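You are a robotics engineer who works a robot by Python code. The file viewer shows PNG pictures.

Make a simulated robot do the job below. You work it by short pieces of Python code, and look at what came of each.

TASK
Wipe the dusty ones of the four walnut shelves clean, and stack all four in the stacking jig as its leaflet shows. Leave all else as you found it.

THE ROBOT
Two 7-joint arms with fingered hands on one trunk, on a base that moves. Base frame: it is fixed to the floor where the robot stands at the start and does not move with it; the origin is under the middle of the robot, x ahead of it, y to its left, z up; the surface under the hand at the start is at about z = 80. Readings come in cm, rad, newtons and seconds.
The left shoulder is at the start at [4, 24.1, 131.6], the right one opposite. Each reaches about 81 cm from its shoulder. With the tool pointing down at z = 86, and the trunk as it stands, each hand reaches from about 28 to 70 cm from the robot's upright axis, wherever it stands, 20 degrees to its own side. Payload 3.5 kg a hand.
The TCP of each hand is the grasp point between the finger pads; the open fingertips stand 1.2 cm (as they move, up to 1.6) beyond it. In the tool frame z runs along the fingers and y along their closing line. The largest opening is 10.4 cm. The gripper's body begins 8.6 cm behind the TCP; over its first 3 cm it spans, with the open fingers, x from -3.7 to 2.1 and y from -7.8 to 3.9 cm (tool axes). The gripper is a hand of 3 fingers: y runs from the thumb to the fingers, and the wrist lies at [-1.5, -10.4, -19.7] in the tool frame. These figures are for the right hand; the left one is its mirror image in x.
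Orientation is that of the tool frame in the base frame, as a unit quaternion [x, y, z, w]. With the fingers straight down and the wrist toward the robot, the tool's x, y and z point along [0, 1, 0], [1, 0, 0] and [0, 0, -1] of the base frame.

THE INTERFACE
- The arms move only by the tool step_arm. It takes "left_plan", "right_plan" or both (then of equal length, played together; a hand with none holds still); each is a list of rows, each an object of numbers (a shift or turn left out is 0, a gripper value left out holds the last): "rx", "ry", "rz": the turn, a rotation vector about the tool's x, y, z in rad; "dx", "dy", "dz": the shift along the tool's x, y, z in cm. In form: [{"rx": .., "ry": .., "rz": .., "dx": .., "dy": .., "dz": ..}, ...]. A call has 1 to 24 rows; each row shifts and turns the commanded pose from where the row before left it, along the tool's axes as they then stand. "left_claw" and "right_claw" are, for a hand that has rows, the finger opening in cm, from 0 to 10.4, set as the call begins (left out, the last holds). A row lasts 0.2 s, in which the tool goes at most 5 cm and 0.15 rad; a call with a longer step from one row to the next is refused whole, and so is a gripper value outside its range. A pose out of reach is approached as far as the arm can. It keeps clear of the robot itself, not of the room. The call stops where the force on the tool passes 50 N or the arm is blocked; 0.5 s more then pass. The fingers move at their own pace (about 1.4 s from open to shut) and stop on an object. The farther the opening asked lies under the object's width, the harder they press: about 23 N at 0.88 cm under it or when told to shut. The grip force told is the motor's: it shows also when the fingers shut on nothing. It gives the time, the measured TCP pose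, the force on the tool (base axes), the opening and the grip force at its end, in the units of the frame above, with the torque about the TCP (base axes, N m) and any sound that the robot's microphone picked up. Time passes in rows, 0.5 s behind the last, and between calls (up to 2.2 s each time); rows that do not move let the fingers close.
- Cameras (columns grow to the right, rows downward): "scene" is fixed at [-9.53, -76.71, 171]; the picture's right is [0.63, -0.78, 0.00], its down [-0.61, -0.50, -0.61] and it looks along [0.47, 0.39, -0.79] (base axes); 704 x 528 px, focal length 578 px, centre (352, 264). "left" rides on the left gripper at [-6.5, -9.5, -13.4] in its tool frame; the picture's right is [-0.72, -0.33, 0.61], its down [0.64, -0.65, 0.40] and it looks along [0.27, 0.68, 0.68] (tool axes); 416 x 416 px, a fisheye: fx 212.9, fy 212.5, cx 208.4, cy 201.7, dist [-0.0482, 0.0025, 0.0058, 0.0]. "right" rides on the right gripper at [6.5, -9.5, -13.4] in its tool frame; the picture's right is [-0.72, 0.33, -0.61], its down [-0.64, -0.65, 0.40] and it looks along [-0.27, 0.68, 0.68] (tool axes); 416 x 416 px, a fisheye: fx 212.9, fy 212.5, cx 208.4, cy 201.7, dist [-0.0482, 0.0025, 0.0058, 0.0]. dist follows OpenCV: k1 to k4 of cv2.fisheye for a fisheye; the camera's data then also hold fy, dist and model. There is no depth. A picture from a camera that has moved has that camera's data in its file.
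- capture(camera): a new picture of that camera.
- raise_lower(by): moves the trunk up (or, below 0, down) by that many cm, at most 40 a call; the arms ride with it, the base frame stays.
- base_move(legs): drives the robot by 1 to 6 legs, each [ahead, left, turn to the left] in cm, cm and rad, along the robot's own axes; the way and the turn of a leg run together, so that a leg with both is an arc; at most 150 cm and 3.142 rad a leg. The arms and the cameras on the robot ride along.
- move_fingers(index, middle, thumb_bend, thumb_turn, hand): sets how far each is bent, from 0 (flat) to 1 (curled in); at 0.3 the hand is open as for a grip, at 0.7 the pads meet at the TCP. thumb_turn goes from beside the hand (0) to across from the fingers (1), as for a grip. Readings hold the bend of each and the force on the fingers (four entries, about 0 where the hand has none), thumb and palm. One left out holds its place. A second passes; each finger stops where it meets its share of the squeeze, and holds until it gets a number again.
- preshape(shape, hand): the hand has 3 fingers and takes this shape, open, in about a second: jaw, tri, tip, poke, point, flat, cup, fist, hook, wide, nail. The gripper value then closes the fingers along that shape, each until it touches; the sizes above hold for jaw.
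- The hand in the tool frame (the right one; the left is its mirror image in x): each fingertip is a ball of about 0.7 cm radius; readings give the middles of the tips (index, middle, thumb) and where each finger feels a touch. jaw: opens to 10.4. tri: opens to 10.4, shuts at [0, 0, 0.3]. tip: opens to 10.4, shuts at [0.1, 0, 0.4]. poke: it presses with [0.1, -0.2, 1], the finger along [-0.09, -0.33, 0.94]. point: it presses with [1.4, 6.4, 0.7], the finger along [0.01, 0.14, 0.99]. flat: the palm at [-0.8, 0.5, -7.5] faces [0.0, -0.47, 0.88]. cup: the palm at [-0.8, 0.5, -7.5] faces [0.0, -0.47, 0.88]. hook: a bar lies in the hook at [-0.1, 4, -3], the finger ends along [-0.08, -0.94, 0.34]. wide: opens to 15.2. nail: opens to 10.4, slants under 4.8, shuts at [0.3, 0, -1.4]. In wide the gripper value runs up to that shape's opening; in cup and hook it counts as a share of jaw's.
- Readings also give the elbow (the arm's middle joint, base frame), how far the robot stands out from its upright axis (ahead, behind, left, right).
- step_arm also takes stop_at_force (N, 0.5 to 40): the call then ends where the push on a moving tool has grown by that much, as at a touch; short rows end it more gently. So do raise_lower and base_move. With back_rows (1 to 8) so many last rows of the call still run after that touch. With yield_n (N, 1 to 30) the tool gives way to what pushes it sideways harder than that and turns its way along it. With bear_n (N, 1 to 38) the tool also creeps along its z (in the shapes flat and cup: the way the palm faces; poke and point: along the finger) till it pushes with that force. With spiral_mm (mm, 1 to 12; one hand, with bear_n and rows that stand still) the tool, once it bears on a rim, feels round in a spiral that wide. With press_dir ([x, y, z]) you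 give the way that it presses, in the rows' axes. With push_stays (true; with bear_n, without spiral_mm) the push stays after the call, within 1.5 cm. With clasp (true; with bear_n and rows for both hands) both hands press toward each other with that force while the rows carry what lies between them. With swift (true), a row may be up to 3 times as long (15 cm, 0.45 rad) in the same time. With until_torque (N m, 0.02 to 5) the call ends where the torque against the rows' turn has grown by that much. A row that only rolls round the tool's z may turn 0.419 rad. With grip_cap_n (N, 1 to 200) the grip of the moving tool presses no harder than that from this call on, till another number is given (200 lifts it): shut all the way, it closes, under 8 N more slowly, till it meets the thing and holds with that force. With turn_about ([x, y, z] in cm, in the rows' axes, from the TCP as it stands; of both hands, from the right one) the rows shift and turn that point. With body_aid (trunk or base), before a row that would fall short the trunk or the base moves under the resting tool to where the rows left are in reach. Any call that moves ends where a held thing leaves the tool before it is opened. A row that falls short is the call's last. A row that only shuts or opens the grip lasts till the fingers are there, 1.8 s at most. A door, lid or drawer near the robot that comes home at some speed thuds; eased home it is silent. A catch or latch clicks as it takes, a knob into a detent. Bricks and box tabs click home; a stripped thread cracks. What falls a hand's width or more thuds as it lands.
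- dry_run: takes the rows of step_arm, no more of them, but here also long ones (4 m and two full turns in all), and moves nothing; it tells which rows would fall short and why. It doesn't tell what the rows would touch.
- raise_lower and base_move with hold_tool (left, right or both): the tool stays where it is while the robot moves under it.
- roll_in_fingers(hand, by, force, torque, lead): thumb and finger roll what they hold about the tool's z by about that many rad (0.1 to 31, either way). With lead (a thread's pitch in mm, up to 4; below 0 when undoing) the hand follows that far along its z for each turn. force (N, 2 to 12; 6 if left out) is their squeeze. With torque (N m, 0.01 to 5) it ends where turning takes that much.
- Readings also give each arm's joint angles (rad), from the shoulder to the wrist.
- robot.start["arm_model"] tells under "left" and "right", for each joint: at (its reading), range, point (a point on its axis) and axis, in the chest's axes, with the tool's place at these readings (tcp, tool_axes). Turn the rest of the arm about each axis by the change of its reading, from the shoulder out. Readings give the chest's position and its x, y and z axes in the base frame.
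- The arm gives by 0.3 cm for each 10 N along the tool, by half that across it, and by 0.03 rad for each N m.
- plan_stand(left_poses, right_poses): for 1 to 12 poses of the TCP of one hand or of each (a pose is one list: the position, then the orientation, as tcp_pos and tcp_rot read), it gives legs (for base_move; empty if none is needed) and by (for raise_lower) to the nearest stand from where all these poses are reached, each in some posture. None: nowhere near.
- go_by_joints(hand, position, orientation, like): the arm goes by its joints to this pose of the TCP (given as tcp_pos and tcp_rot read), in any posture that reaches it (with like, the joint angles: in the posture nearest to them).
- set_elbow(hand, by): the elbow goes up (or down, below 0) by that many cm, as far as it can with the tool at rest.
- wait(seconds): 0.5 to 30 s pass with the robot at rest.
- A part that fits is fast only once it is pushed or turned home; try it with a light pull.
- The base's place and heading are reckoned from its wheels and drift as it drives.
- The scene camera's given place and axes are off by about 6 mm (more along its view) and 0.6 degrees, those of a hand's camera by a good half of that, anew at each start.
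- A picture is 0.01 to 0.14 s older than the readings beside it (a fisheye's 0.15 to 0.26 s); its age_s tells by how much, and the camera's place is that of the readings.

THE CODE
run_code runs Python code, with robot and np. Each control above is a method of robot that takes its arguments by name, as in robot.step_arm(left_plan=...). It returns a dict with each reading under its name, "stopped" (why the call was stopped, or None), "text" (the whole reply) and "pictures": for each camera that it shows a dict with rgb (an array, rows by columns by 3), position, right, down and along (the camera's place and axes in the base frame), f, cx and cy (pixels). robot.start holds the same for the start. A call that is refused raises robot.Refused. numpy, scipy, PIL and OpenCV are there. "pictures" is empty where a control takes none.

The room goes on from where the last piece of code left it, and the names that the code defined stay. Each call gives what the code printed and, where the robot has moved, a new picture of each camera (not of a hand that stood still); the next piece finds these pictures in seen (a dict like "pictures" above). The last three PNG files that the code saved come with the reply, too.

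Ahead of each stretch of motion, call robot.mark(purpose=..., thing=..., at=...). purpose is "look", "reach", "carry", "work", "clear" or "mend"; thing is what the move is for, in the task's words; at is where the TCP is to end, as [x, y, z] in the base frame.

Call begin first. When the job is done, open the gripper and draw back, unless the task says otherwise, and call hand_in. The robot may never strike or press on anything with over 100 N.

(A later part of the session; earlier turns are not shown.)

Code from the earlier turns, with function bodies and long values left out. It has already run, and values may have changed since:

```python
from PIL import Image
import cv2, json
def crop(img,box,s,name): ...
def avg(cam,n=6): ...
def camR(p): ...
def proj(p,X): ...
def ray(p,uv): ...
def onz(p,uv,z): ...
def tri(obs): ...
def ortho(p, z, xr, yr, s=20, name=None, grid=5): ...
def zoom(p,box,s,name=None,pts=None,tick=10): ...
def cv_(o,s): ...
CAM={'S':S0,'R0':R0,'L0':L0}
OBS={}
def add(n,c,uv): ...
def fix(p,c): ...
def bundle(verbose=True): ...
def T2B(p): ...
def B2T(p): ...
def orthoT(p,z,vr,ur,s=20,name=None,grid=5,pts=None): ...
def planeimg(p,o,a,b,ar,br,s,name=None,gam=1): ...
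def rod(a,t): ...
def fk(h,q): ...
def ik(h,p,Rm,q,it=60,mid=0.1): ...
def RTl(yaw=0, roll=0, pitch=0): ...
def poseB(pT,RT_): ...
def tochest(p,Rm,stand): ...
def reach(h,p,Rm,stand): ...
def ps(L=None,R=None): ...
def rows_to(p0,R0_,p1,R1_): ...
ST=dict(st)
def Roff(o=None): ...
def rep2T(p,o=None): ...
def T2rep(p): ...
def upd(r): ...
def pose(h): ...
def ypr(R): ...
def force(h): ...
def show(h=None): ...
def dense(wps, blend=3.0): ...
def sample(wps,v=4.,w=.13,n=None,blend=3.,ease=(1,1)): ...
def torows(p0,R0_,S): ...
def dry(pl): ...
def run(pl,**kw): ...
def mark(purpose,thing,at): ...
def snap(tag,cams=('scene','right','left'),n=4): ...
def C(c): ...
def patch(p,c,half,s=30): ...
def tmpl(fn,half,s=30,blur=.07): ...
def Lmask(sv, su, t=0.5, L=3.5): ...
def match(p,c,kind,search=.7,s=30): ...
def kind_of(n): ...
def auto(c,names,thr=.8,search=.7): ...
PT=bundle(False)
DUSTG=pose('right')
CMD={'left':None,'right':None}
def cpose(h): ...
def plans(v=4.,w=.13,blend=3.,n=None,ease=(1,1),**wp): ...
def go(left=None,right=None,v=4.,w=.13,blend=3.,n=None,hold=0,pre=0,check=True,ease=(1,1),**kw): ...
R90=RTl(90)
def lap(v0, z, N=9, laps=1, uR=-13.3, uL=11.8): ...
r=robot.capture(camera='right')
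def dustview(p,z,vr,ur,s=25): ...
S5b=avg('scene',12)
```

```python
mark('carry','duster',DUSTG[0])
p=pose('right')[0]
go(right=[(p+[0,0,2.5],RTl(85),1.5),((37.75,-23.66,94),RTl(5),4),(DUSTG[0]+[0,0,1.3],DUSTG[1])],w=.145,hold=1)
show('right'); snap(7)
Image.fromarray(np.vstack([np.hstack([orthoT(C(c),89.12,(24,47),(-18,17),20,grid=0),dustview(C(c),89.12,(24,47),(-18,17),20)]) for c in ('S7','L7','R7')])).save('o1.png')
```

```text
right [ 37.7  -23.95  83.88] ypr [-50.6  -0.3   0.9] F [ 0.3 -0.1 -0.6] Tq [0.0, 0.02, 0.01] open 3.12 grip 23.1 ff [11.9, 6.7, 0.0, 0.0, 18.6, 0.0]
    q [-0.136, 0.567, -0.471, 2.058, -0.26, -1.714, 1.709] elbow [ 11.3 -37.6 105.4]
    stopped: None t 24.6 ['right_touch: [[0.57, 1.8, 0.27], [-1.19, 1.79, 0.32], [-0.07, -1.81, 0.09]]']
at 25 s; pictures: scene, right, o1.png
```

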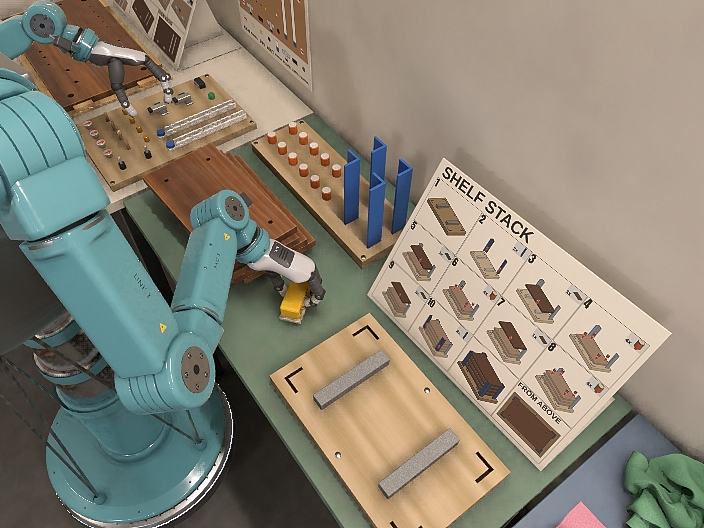

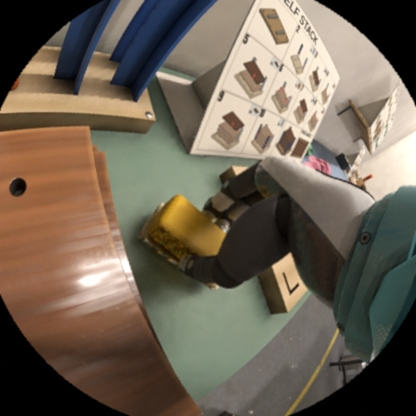

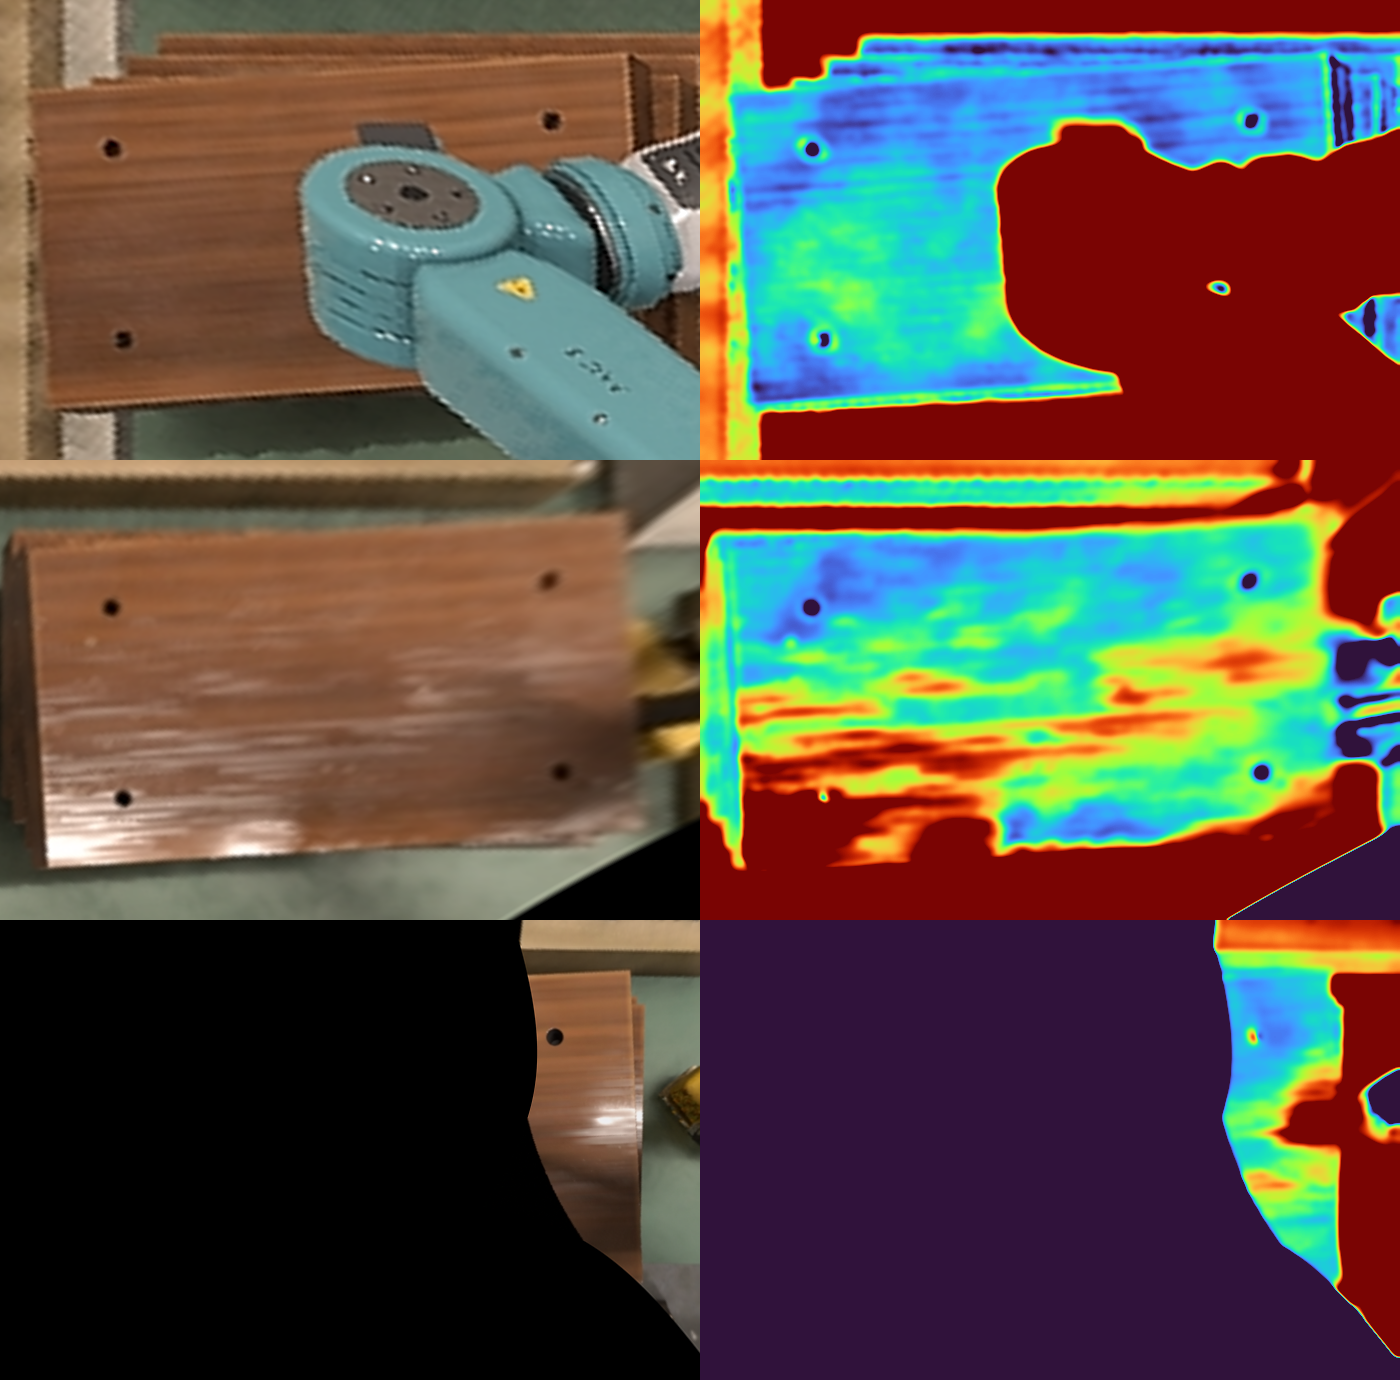

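```python
def go(left=None,right=None,v=4.,w=.13,blend=3.,n=None,hold=1,pre=0,check=True,ease=(1,1),**kw):
    wp={h:W for h,W in (('left',left),('right',right)) if W is not None}
    pl,SS=plans(v,w,blend,n,ease,**wp)
    if check:
        t=dry(pl)
        if 'every row is in reach' not in t: raise RuntimeError(t)
    for k in pl: pl[k]=[{'dx':0.}]*pre+pl[k]+[{'dx':0.}]*hold
    r=run(pl,**kw)
    for h in SS:
        ok=hold==0 and (not r['stopped']) and 'bear_n' not in kw and 'yield_n' not in kw and np.linalg.norm(SS[h][-1][0]-pose(h)[0])<.5
        CMD[h]=SS[h][-1] if ok else None
    return r
def still(h,n=1,**kw):
    hs=['left','right'] if h=='both' else [h]
    r=upd(robot.step_arm(**{a+'_plan':[{'dx':0.}]*n for a in hs},**kw))
    for a in hs: CMD[a]=None
    return r
CMD['right']=None; CMD['left']=None
go(right=[(DUSTG[0]+[0,0,-.1],DUSTG[1])],v=.5,hold=0,stop_at_force=2); show('right')
mark('clear','duster',DUSTG[0]+[0,0,8])
still('right',right_claw=6.3); show('right')
for nm,a,b in [('TL',(443.4,157.3),(308,113)),('BL',(367,294.4),(176.5,215.5)),('BR',(541,470.7),(289,334.5))]:
    X,e=tri([(C('S'),np.array(a)),(C('R0'),np.array(b))]); print(nm,B2T(X).round(1),e)
print(B2T(onz(C('S'),(313,113),80.55)),B2T(onz(C('S'),(415,204),80.55)))
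```

```text
right [ 37.76 -23.73  82.64] ypr [-50.4  -0.1   0.4] F [-0.  -0.2 -0.8] Tq [0.0, -0.04, 0.02] open 3.12 grip 23.1 ff [12.0, 6.7, 0.0, 0.0, 18.6, 0.0]
    q [-0.136, 0.553, -0.476, 2.014, -0.264, -1.676, 1.719] elbow [ 11.3 -37.  105.2]
    stopped: None t 25.9 ['right_touch: [[0.68, 1.83, 0.28], [-1.16, 1.79, 0.27], [0.01, -1.79, 0.2]]']
right [ 37.76 -23.74  82.67] ypr [-50.4   0.    0.4] F [-0.3  0.7 -0.5] Tq [-0.02, 0.01, 0.0] open 6.12 grip 0.2 ff [0.0, 0.1, 0.0, 0.1, 0.0, 0.1]
    q [-0.136, 0.553, -0.476, 2.016, -0.264, -1.676, 1.719] elbow [ 11.3 -37.  105.2]
    stopped: None t 27.5 []
TL [ 64.4 -29.4 106.7] [array([-0.1, -0.2]), array([-0. ,  0.2])]
BL [ 49.5 -29.8  80.3] [array([-0. ,  0.1]), array([ 0.1, -0.1])]
BR [ 51.3 -71.9  80.3] [array([-0.1,  0.2]), array([ 0.1, -0.1])]
[70.9874819  20.04003555 80.55      ] [ 71.68795659 -17.53556683  80.55      ]
at 28 s; pictures: scene, right
```

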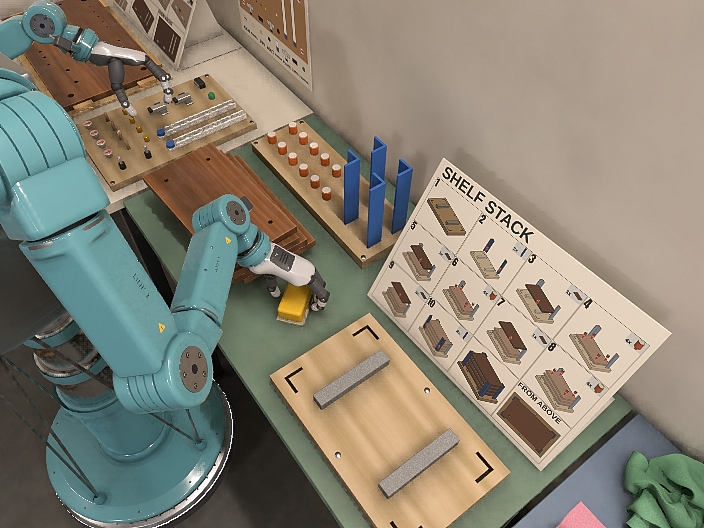

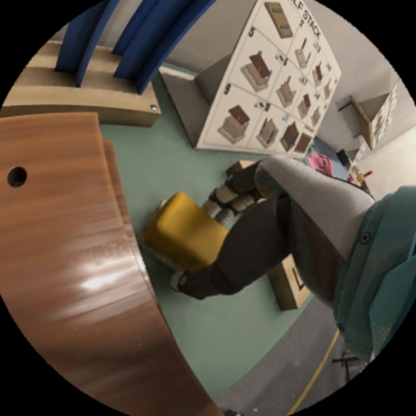

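```python
snap(8,('right',))
p,R=pose('right')
go(right=[(p+[0.3,-.3,7],RTl(-45))],hold=0,ease=(1,0))
mark('reach','corner post',(64.65,-12.7,97.5))
go(right=[((45,-20,103),RTl(-20),6),((62,-13,103),RTl(0),2),((64.65,-12.7,101),RTl(0))],right_claw=2.4,ease=(0,1),hold=2)
show('right'); print(ST['right_fingertips']); snap(9)
zoom(CAM['R9'],(0,60,330,380),4,'r1.png',proj(C('R9'),np.array(list(PT.values()))),20)
zoom(CAM['S9'],(300,90,420,210),8,'s1.png');
```

```text
right [ 64.79 -12.65 100.87] ypr [ 0.2  0.1 -0.3] F [-0.7  0.3 -0.2] Tq [0.03, -0.02, -0.03] open 2.58 grip 0.1 ff [0.1, 0.0, 0.1, 0.0, 0.0, 0.1]
    q [0.782, 0.496, -0.518, 1.494, 0.356, -1.417, 0.649] elbow [ 32.6 -29.8 112.8]
    stopped: None t 31.2 []
[[0.63, 1.92, 0.41], [-1.19, 1.95, 0.26], [0.04, -2.02, 0.18]]
at 31 s; pictures: scene, right, r1.png, s1.png
```

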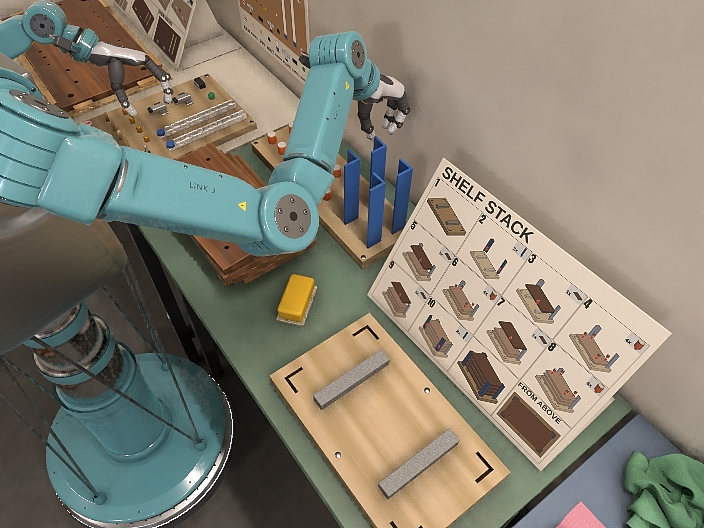

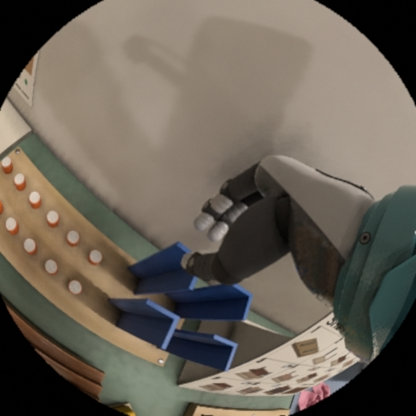

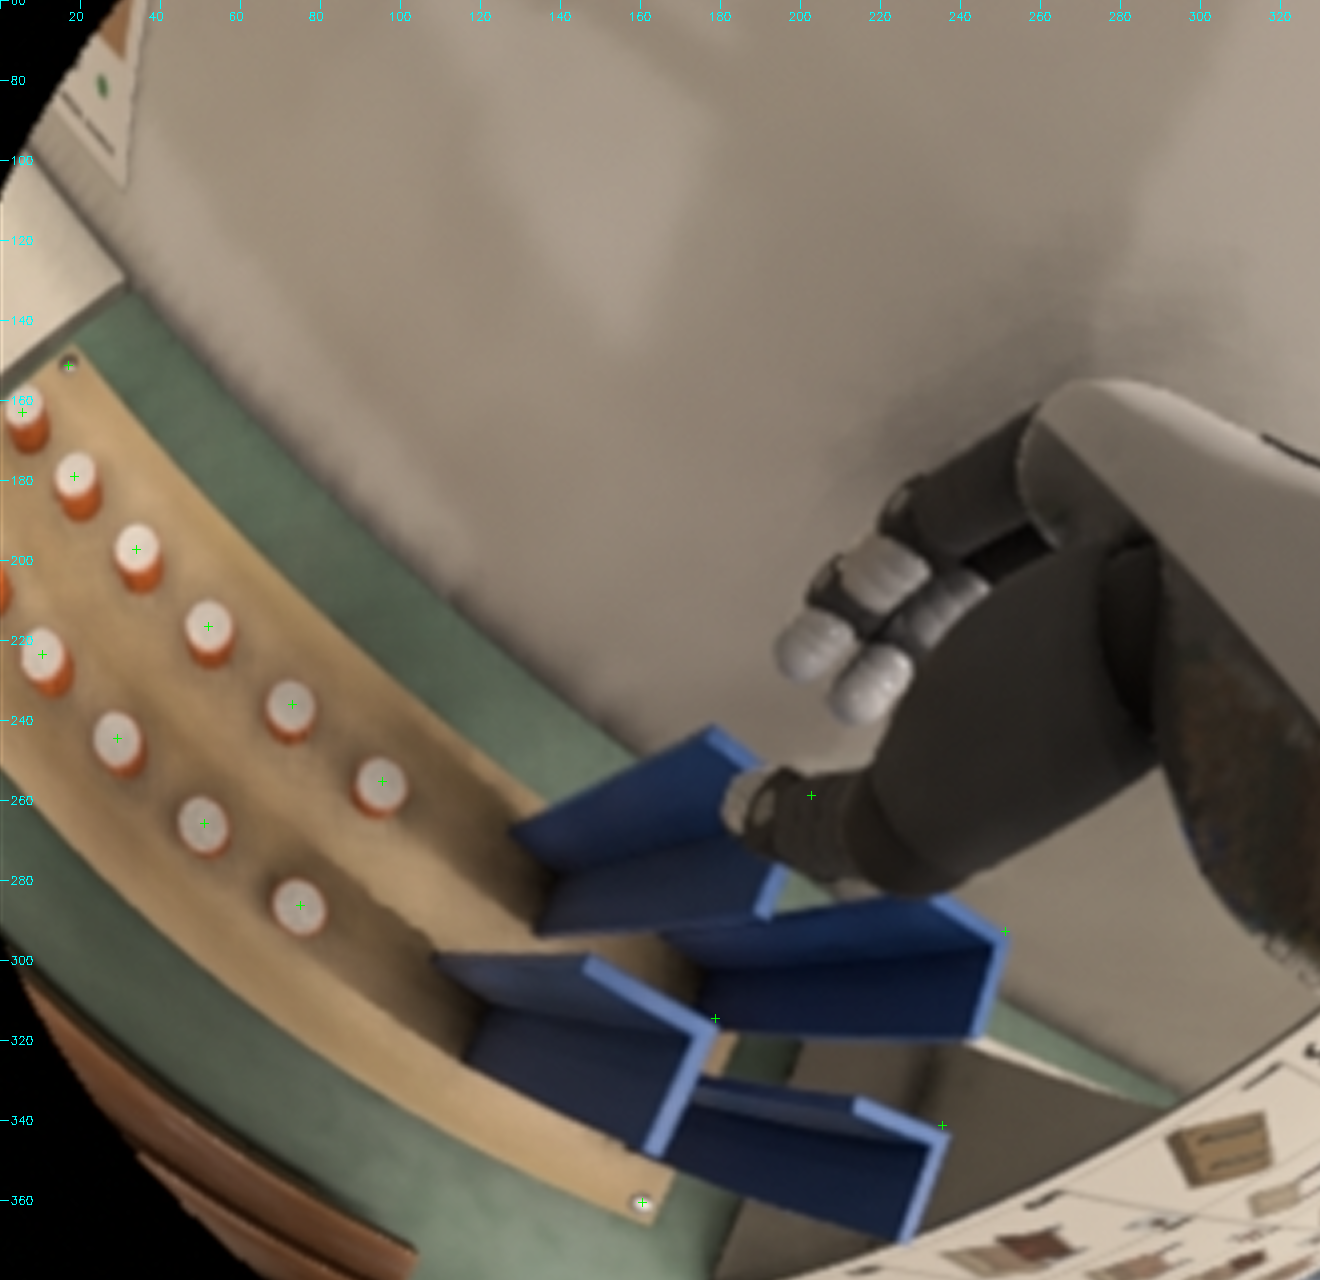

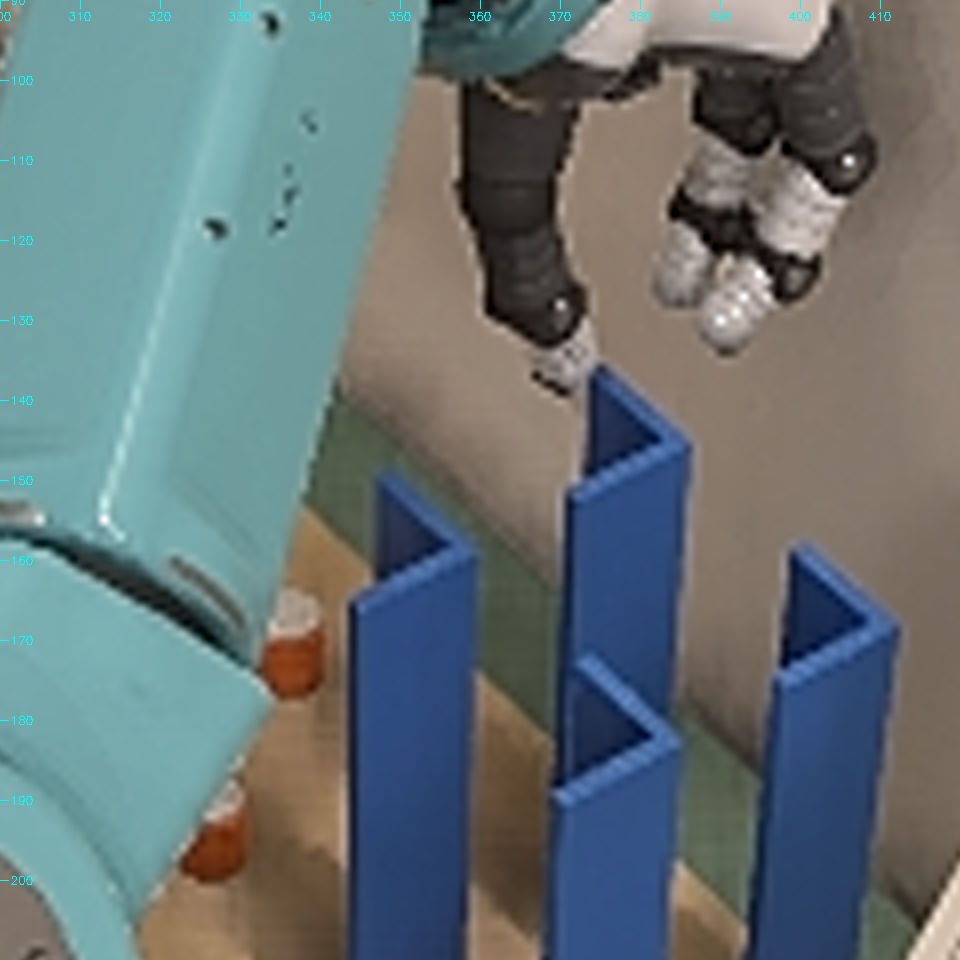

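```python
from scipy.spatial import ConvexHull
def densepoly(P_,n=6):
    P_=np.asarray(P_,float); Q=np.roll(P_,-1,0); t=np.arange(n)/n
    return (P_[:,None]*(1-t)[None,:,None]+Q[:,None]*t[None,:,None]).reshape(-1,3)
def cover(p,polys,roi,ncl,ss=8,sig=None):
    x0,y0,x1,y1=roi; lab=np.zeros(((y1-y0)*ss,(x1-x0)*ss),np.uint8)
    for P_,k,*hull in polys:
        uv=(proj(p,T2B(P_))-[x0,y0]+.5)*ss-.5
        if hull: uv=uv[ConvexHull(uv).vertices]
        cv2.fillPoly(lab,[np.round(uv*16).astype(np.int32)],int(k),cv2.LINE_8,4)
    sig=sig or (.75 if p.get('model') else .5)
    return np.stack([cv2.GaussianBlur(cv2.resize((lab==k).astype(np.float32),(x1-x0,y1-y0),interpolation=cv2.INTER_AREA),(0,0),sig) for k in range(ncl)],-1)
def roi_of(p,P_,pad=3):
    uv=proj(p,T2B(P_)); H_,W_=p['rgb'].shape[:2]
    return (max(0,int(uv[:,0].min()-pad)),max(0,int(uv[:,1].min()-pad)),min(W_,int(uv[:,0].max()+pad+2)),min(H_,int(uv[:,1].max()+pad+2)))
def mfit(views,model,x0,step,ncl,it=12,prior=None,grad=True):
    # views: [(cam,roi,mask)], model(x,cam)->polys
    x=np.array(x0,float); step=np.array(step,float); ims=[(p['rgb'][r[1]:r[3],r[0]:r[2]].astype(np.float32)) for p,r,m in views]
    Wt=[np.ones(im.shape[:2],np.float32) if m is None else m.astype(np.float32) for im,(p,r,m) in zip(ims,views)]; W0=[w.copy() for w in Wt]
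    def res(x,keep=False):
        out=[]
        for (p,r,m),im,w in zip(views,ims,Wt):
            A=cover(p,model(x,p),r,ncl); h_,w_=im.shape[:2]
            if grad:
                gx,gy=np.meshgrid(np.linspace(-1,1,w_),np.linspace(-1,1,h_)); A=np.concatenate([A,A*gx[...,None],A*gy[...,None]],-1)
            A=A.reshape(h_*w_,-1); b=im.reshape(-1,3); ww=w.reshape(-1,1); lam=np.r_[np.full(ncl,1e-4),np.full(A.shape[1]-ncl,.3)]
            co=np.linalg.solve((A*ww).T@A+np.diag(lam),(A*ww).T@b); e=(b-A@co); out.append(e.reshape(h_,w_,3) if keep else (e*np.sqrt(ww)).ravel())
        if keep: return out
        if prior is not None: out.append(prior(x))
        return np.concatenate(out)
    for k in range(it):
        r0=res(x); J=np.stack([(res(x+np.eye(len(x))[i]*step[i])-res(x-np.eye(len(x))[i]*step[i]))/2 for i in range(len(x))],1)
        d=-np.linalg.solve(J.T@J+1e-3*np.eye(len(x)),J.T@r0); d=np.clip(d,-4,4); x=x+d*step
        if k>=2:
            for i,e in enumerate(res(x,True)): Wt[i]=W0[i]/(1+(np.linalg.norm(e,axis=-1)/30)**2)
        if k>3 and np.abs(d).max()<.05: break
    E=res(x,True); rms=[float(np.sqrt((e[w>0]**2).mean())) for e,w in zip(E,W0)]
    return x,rms
AN=np.linspace(0,2*np.pi,28,endpoint=False); CIR=np.stack([np.cos(AN),np.sin(AN),0*AN],1)
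SPR,SPH=.8,2.2
def spacer_model(x,p,r=None,h=None):
    r=r or SPR; h=h or SPH; top=CIR*r+x[:3]
    return [(np.vstack([top,top-[0,0,h]]),1,True),(top,2)]
def fit_spacer(p,c):
    c=np.array(c,float); roi=roi_of(p,np.vstack([CIR*SPR+c,CIR*SPR+c-[0,0,SPH]]),3)
    x,rms=mfit([(p,roi,None)],lambda x,p:spacer_model(np.r_[x,c[2]],p),c[:2],[.04,.04],3)
    return np.r_[x,c[2]],rms[0]
# size first
for n in ('F2','N3','F4'):
    c=B2T(PT[n]); vs=[(C(k),roi_of(C(k),np.vstack([CIR*.9+c,CIR*.9+c-[0,0,2.2]]),3),None) for k in ('R9',)]
    print(n,mfit(vs,lambda x,p:spacer_model(np.r_[x[:2],c[2]],p,x[2],x[3]),np.r_[c[:2],.8,2.1],[.04,.04,.03,.08],3))
    vs=[(C(k),roi_of(C(k),np.vstack([CIR*.9+c,CIR*.9+c-[0,0,2.2]]),3),None) for k in ('L7',)]
    print(n,mfit(vs,lambda x,p:spacer_model(np.r_[x[:2],c[2]],p,x[2],x[3]),np.r_[c[:2],.8,2.1],[.04,.04,.03,.08],3))
```

```text
F2 (array([62.23129106,  6.58147853,  0.94104543,  2.28018826]), [6.505790351519312])
F2 (array([62.11080884,  6.66186889,  0.91319884,  2.1363925 ]), [13.112699458994031])
N3 (array([56.60715413,  2.29118912,  0.91312066,  2.69737868]), [5.497599770023699])
N3 (array([56.55106485,  2.46932481,  0.92484793,  2.0833425 ]), [6.376117548532155])
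F4 (array([62.14818888, -2.0275961 ,  0.91207838,  1.85377523]), [7.499645436948932])
F4 (array([62.15544701, -1.89753598,  0.9094146 ,  2.08602305]), [10.261451022288282])
at 31 s; pictures: none, as the robot has not moved
```

```python
SPR,SPH=.9,2.1
for n in OBS:
    for c in ('R1','L1','L3'): OBS[n].pop(c,None)
def obs_spacers(c,names,thr=14):
    p=C(c); out=[]
    for n in names:
        X=B2T(PT[n]); q,rms=fit_spacer(p,X)
        if rms<thr and np.linalg.norm(q-X)<.6: add(n,c,proj(p,T2B(q)))
        else: OBS[n].pop(c,None)
        out.append('%s(%.2f %.2f r%.0f)'%(n,*(q-X)[:2],rms))
    print(c,' '.join(out))
SPN=['N%d'%i for i in range(6)]+['F%d'%i for i in range(6)]
obs_spacers('S',SPN[:-1],20); obs_spacers('R0',SPN); obs_spacers('L0',SPN); obs_spacers('L7',SPN); obs_spacers('R9',SPN[2:])
q9=cv_((0,60),4)
for n,a in dict(pA=(717,1030),pC=(949,1135),pD=(1009,941),tNR=(643,1202),tFL=(69,363)).items(): add(n,'R9',q9(*a))
for n,a in dict(tNL=(225,640),tFL=(121,460),tNR=(943,429),pA=(826,102),pB=(732,62),pC=(922,107),pD=(832,63)).items(): pass
auto('R8',['jNL']); auto('R2',['jNL','hFR'])
Image.fromarray(np.hstack([zoom(CAM['R8'],(130,90,180,140),10,None,proj(C('R8'),[PT['tNR']])),zoom(CAM['R8'],(255,245,315,315),10*50/70,None,proj(C('R8'),[PT['jNL'],PT['jcNL']]))])).save('r1.png')
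PT=bundle(False)
for n in PT: print(n,B2T(PT[n]).round(2))
```

```text
S N0(-0.11 -0.06 r32) N1(-0.05 -0.06 r20) N2(-0.07 -0.07 r20) N3(-0.11 -0.08 r18) N4(-0.10 -0.09 r18) N5(-0.09 -0.09 r18) F0(-0.01 0.02 r31) F1(-0.03 -0.09 r18) F2(-0.01 -0.12 r17) F3(-0.05 -0.15 r15) F4(-0.10 -0.08 r28)
R0 N0(-0.06 -0.06 r18) N1(-0.05 0.00 r20) N2(-0.08 -0.01 r18) N3(-0.11 -0.08 r16) N4(-0.11 -0.01 r14) N5(-0.07 -0.03 r13) F0(-0.08 -0.14 r24) F1(-0.01 -0.03 r24) F2(-0.01 -0.06 r21) F3(-0.03 -0.01 r17) F4(-0.09 0.01 r16) F5(-0.12 -0.00 r13)
L0 N0(0.07 0.05 r14) N1(0.01 0.05 r10) N2(-0.04 0.03 r9) N3(-0.08 0.02 r9) N4(-0.09 0.09 r12) N5(-0.05 0.10 r16) F0(0.13 0.13 r12) F1(0.05 0.02 r8) F2(0.01 0.05 r9) F3(0.01 0.02 r7) F4(-0.06 0.06 r8) F5(-0.06 0.08 r10)
L7 N0(-0.06 0.17 r10) N1(-0.08 0.15 r8) N2(-0.13 0.16 r6) N3(-0.13 0.16 r7) N4(-0.12 0.17 r12) N5(-0.10 0.21 r15) F0(0.03 0.17 r18) F1(-0.03 0.08 r18) F2(-0.07 0.08 r13) F3(-0.02 0.06 r12) F4(-0.10 0.10 r10) F5(-0.17 0.17 r13)
R9 N2(-0.02 0.01 r6) N3(-0.06 -0.02 r6) N4(-0.08 -0.01 r7) N5(-0.07 -0.00 r10) F0(0.19 0.13 r14) F1(0.11 0.01 r10) F2(0.05 -0.03 r7) F3(0.02 -0.04 r6) F4(-0.11 -0.03 r7) F5(-0.13 0.00 r10)
R8 
R2 hFR(0.13 0.13 s0.89)
S rms 0.14 worst cFL 0.35
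R0 rms 0.17 worst cFL 0.47
L0 rms 0.14 worst pD 0.35
R2 rms 0.02 worst hFR 0.03
L7 rms 0.12 worst F4 0.3
R9 rms 0.13 worst pD 0.35
scene [-0.22  0.21  0.48] [-0.5   0.75 -0.27]
right [ 0.17 -0.12 -0.48] [0.13 0.04 0.32]
left [ 0.17  0.08 -0.29] [-0.19  0.02 -0.15]
N1 [56.8  10.79 84.77]
N2 [56.8   6.51 84.77]
N3 [56.78  2.23 84.77]
N4 [56.76 -2.04 84.77]
N5 [56.77 -6.32 84.77]
F1 [62.39 10.8  84.77]
F2 [62.37  6.5  84.78]
F3 [62.34  2.2  84.78]
F4 [62.33 -2.06 84.78]
F5 [62.34 -6.3  84.78]
pA [ 58.61 -14.82  98.51]
pB [ 64.84 -14.78  98.49]
pC [ 58.6  -22.29  98.5 ]
pD [ 64.73 -22.3   98.51]
tNR [ 53.36 -23.48  82.63]
tNL [53.5  16.86 82.64]
tFL [65.9  16.86 82.64]
hFL [39.08 10.23 89.15]
hNL [29.49 10.21 89.14]
hFR [ 39.01 -11.91  89.14]
cFL [42.21 14.05 89.14]
cNL [26.34 14.09 89.14]
jFL [ 44.46 -36.28  82.77]
jNL [ 27.62 -36.26  82.77]
jFR [ 44.43 -67.09  82.77]
jsF [ 45.   -51.67  82.79]
jsN [ 27.08 -51.69  82.78]
jcFL [ 46.6  -34.23  82.77]
jcNL [ 25.55 -34.21  82.76]
b1N [ 29.14 -44.44  84.47]
b2N [ 29.   -61.28  84.45]
at 31 s; pictures: r1.png
```

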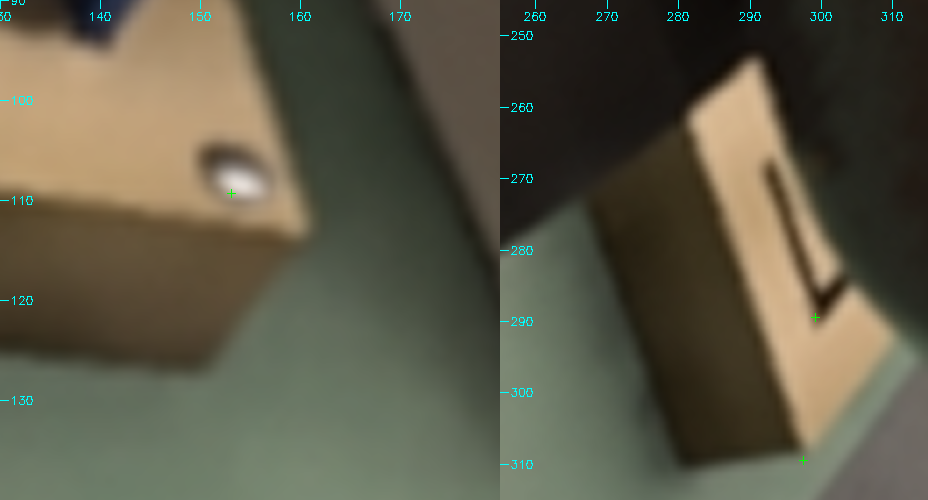

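```python
PT['N0']=T2B((56.8,15.07,84.77)); PT['F0']=T2B((62.4,15.07,84.77))
add('tNR','R8',(153.6,107.3)); add('jNL','R8',(300.3,288.6)); add('jcNL','R8',(297.8,307.8))
obs_spacers('S',SPN[:-1],22); obs_spacers('R0',SPN,22); obs_spacers('L0',SPN,17); obs_spacers('L7',SPN,16); obs_spacers('R9',SPN[2:])
PT=bundle(False)
for n in ('N0','N5','F0','F5','pA','pB','pC','pD','hFL','hFR','jFL','jNL','jFR','b1N'): print(n,B2T(PT[n]).round(2))
orthoT(C('R9'),B2T(PT['pA'])[2],(54,67),(-24,-9),60,'o1.png',1);
p,R=pose('right'); print(proj(C('R9'),T2B(p+np.array(ST['right_fingertips'])@R.T)))
```

```text
S N0(-0.11 0.04 r32) N1(-0.03 -0.00 r20) N2(-0.02 -0.00 r19) N3(-0.04 0.01 r18) N4(-0.00 -0.03 r16) N5(-0.02 -0.03 r18) F0(-0.10 0.04 r31) F1(-0.06 0.01 r20) F2(-0.00 0.01 r17) F3(-0.02 0.00 r15) F4(0.01 0.03 r28)
R0 N0(-0.19 -0.16 r18) N1(-0.09 0.01 r20) N2(-0.09 0.03 r18) N3(-0.05 -0.02 r17) N4(-0.02 0.01 r14) N5(-0.04 -0.05 r13) F0(-0.19 -0.12 r26) F1(-0.11 0.01 r24) F2(-0.05 0.03 r21) F3(-0.03 0.04 r18) F4(-0.02 0.04 r16) F5(0.01 0.00 r14)
L0 N0(0.04 -0.01 r14) N1(-0.01 -0.02 r11) N2(-0.02 -0.02 r9) N3(-0.03 -0.02 r9) N4(-0.03 0.03 r12) N5(-0.03 0.02 r16) F0(0.02 0.01 r15) F1(-0.05 -0.08 r8) F2(-0.01 0.01 r9) F3(-0.02 -0.00 r7) F4(0.01 -0.00 r8) F5(0.02 -0.01 r10)
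L7 N0(-0.04 0.06 r11) N1(-0.04 0.04 r9) N2(-0.02 0.03 r6) N3(0.03 0.02 r7) N4(0.03 -0.01 r9) N5(-0.01 0.04 r14) F0(0.04 -0.01 r18) F1(0.02 -0.00 r20) F2(0.03 -0.05 r13) F3(0.09 -0.04 r12) F4(0.13 -0.08 r10) F5(0.07 -0.06 r13)
R9 N2(0.02 0.00 r6) N3(0.03 0.00 r6) N4(0.01 -0.01 r7) N5(0.01 0.01 r9) F0(0.02 0.03 r15) F1(0.04 -0.00 r10) F2(0.01 -0.00 r7) F3(0.01 0.01 r6) F4(-0.02 0.00 r8) F5(-0.01 0.01 r10)
S rms 0.13 worst cFL 0.39
R0 rms 0.2 worst jcNL 0.6
L0 rms 0.16 worst pD 0.38
R2 rms 0.1 worst hFR 0.11
L7 rms 0.15 worst F4 0.38
R8 rms 0.34 worst jcNL 0.56
R9 rms 0.17 worst tNR 0.55
scene [-0.14  0.24  0.55] [-0.52  0.7  -0.24]
right [ 0.21 -0.04 -0.51] [0.11 0.05 0.29]
left [ 0.16  0.14 -0.29] [-0.14  0.16 -0.16]
N0 [56.74 15.   84.75]
N5 [56.7  -6.4  84.75]
Traceback (most recent call last):
  File "code31", line 6, in <module>
    for n in ('N0','N5','F0','F5','pA','pB','pC','pD','hFL','hFR','jFL','jNL','jFR','b1N'): print(n,B2T(PT[n]).round(2))
                                                                                                        ~~^^^
KeyError: 'F0'
at 31 s; pictures: none, as the robot has not moved
```

```python
for n in ('N0','N5','F1','F5','pA','pB','pC','pD','hFL','hFR','jFL','jNL','jFR','b1N'): print(n,B2T(PT[n]).round(2))
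orthoT(C('R9'),B2T(PT['pA'])[2],(54,67),(-24,-9),60,'o1.png',1);
p,R=pose('right'); tp=proj(C('R9'),T2B(p+np.array(ST['right_fingertips'])@R.T)); print(tp)
zoom(CAM['R9'],(165,185,255,285),9,'r1.png',tp);
```

```text
N0 [56.74 15.   84.75]
N5 [56.7  -6.4  84.75]
F1 [62.32 10.7  84.76]
F5 [62.28 -6.39 84.76]
pA [ 58.54 -14.9   98.51]
pB [ 64.77 -14.86  98.49]
pC [ 58.53 -22.37  98.51]
pD [ 64.67 -22.39  98.51]
hFL [39.04 10.19 89.11]
hFR [ 38.93 -11.91  89.1 ]
jFL [ 44.36 -36.36  82.88]
jNL [ 27.56 -36.35  82.9 ]
jFR [ 44.34 -67.1   82.88]
b1N [ 29.09 -44.5   84.55]
[[200.81253015 222.22565012]
 [216.16050051 233.22173999]
 [191.07535421 260.23190601]]
at 31 s; pictures: o1.png, r1.png
```

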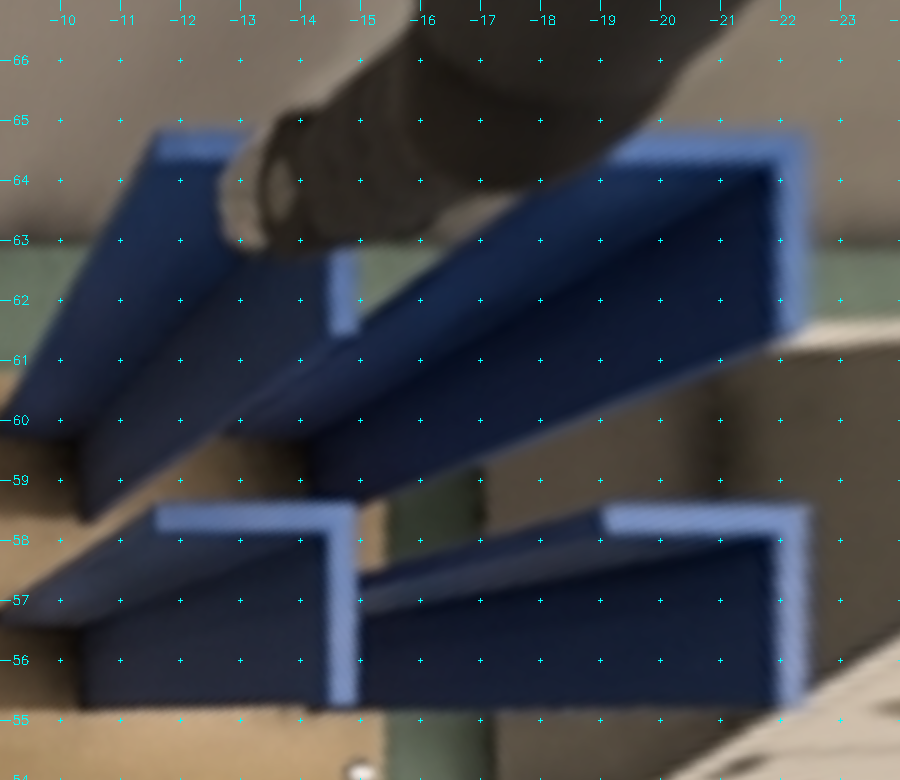

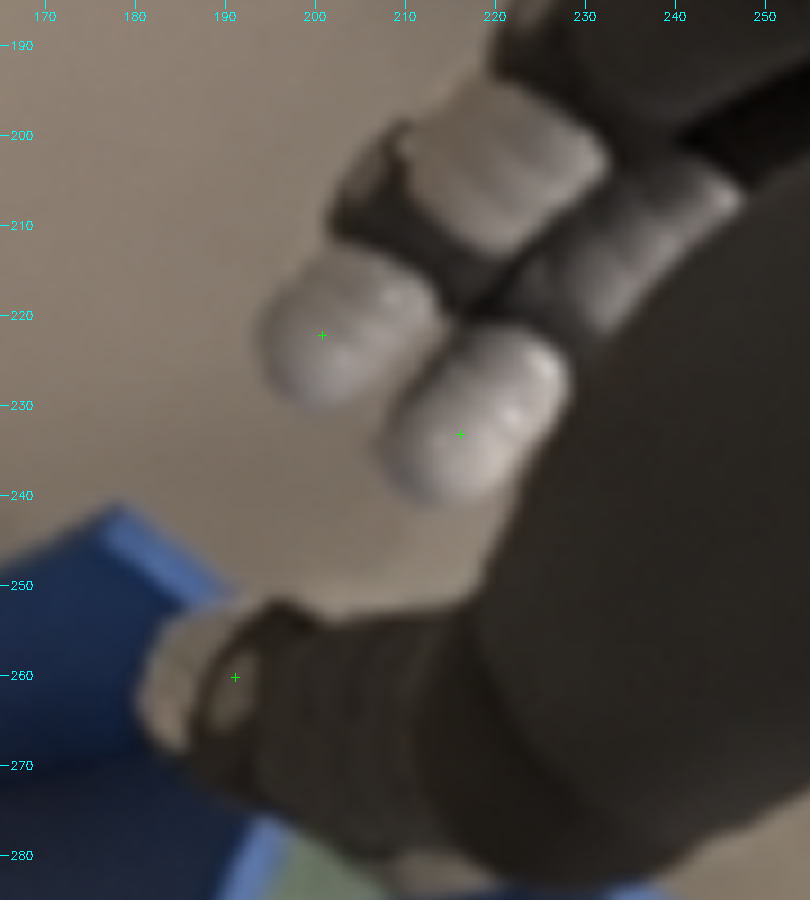

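```python
go(right=[((64.62,-12.9,99.6),RTl(0),1),((64.62,-12.9,97.5),RTl(0))],v=1.5,hold=1)
show('right')
still('right',1,right_claw=0); show('right'); print(ST['right_fingertips'])
snap(10,('right','scene'))
zoom(CAM['R10'],(110,190,270,330),7,'r1.png');
```

```text
right [ 64.66 -12.85  97.33] ypr [-0.2  0.1  0.1] F [-0.5 -0.2 -0.1] Tq [0.03, -0.02, 0.0] open 2.58 grip 0.2 ff [0.0, 0.1, 0.0, 0.1, 0.0, 0.0]
    q [0.73, 0.487, -0.527, 1.452, 0.318, -1.332, 0.663] elbow [ 31.6 -29.8 111.4]
    stopped: None t 32.5 []
right [ 64.66 -12.89  97.32] ypr [-0.3 -0.1  0.1] F [-0.1  0.3 -0.2] Tq [-0.03, -0.02, -0.01] open 0.14 grip 22.4 ff [12.0, 7.5, 0.1, 0.0, 19.5, 0.0]
    q [0.73, 0.487, -0.527, 1.452, 0.316, -1.332, 0.665] elbow [ 31.6 -29.8 111.4]
    stopped: None t 34.4 ['right_touch: [[0.94, -0.07, 0.27], [-1.05, 0.04, 0.37], [0.01, -0.49, 0.22]]']
[[1.04, 0.31, 0.31], [-1.08, 0.36, 0.31], [0.13, -0.99, 0.26]]
at 34 s; pictures: scene, right, r1.png
```

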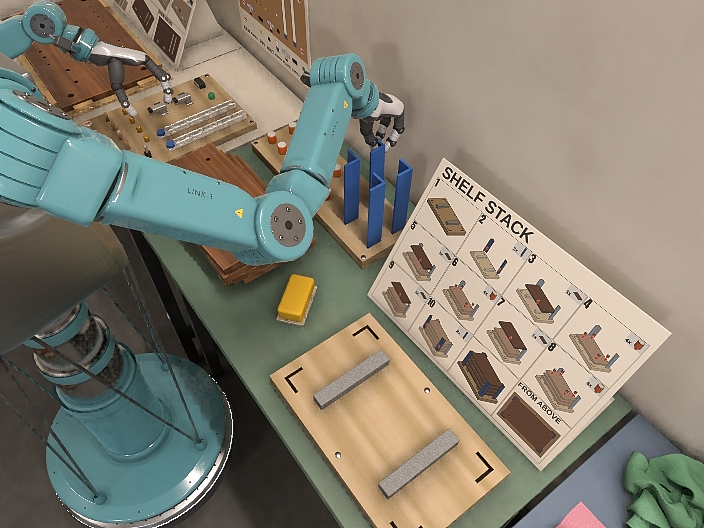

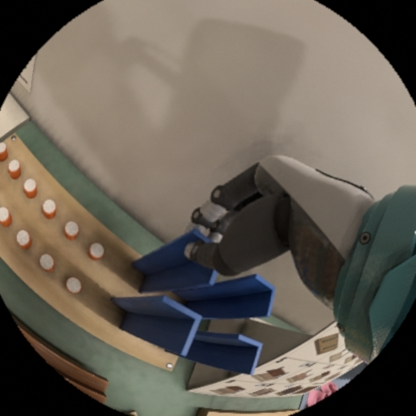

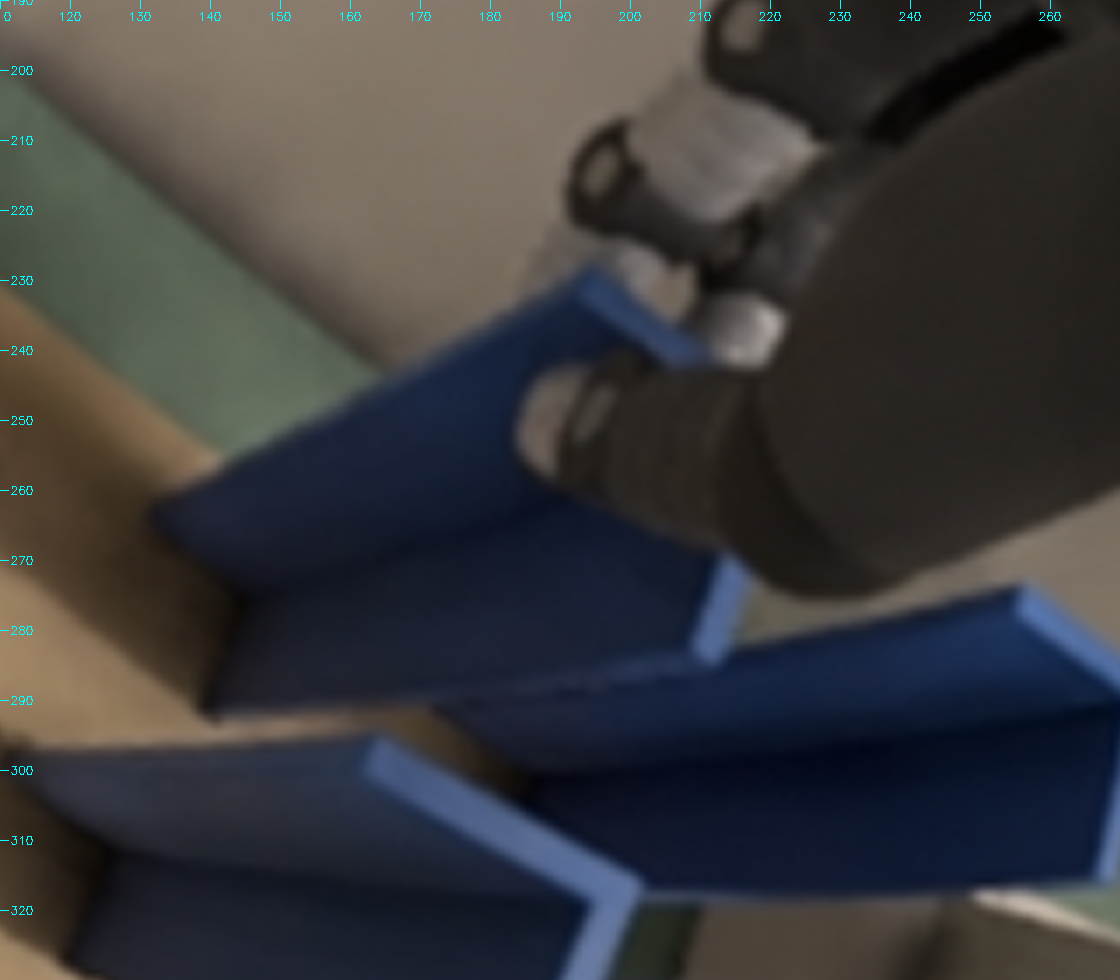

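```python
mark('carry','corner post',(44.4,-65.3,97.5))
PG=pose('right')
go(right=[(PG[0]+[0,0,4.2],PG[1])],v=.8,hold=2); show('right'); print(ST['right_fingertips'])
snap(11,('right','scene'),6)
Image.fromarray(np.hstack([zoom(CAM['R10'],(110,210,230,310),6),zoom(CAM['R11'],(110,210,230,310),6)])).save('r1.png')
zoom(CAM['S11'],(340,105,420,235),9,'s1.png');
```

```text
right [ 64.66 -12.89 101.76] ypr [-0.2  0.1  0.1] F [ 1.5 -0.5 -0.4] Tq [0.0, -0.02, 0.02] open 0.0 grip 24.1 ff [13.0, 8.8, 0.0, 0.1, 21.7, 0.0]
    q [0.794, 0.515, -0.529, 1.52, 0.368, -1.438, 0.667] elbow [ 32.7 -30.3 113.2]
    stopped: None t 36.8 ['right_touch: [[0.83, 0.07, 0.31], [-1.01, 0.04, 0.41], [0.1, -0.47, 0.26]]']
[[0.78, 0.4, 0.34], [-1.09, 0.52, 0.32], [0.01, -0.91, 0.1]]
at 37 s; pictures: scene, right, r1.png, s1.png
```

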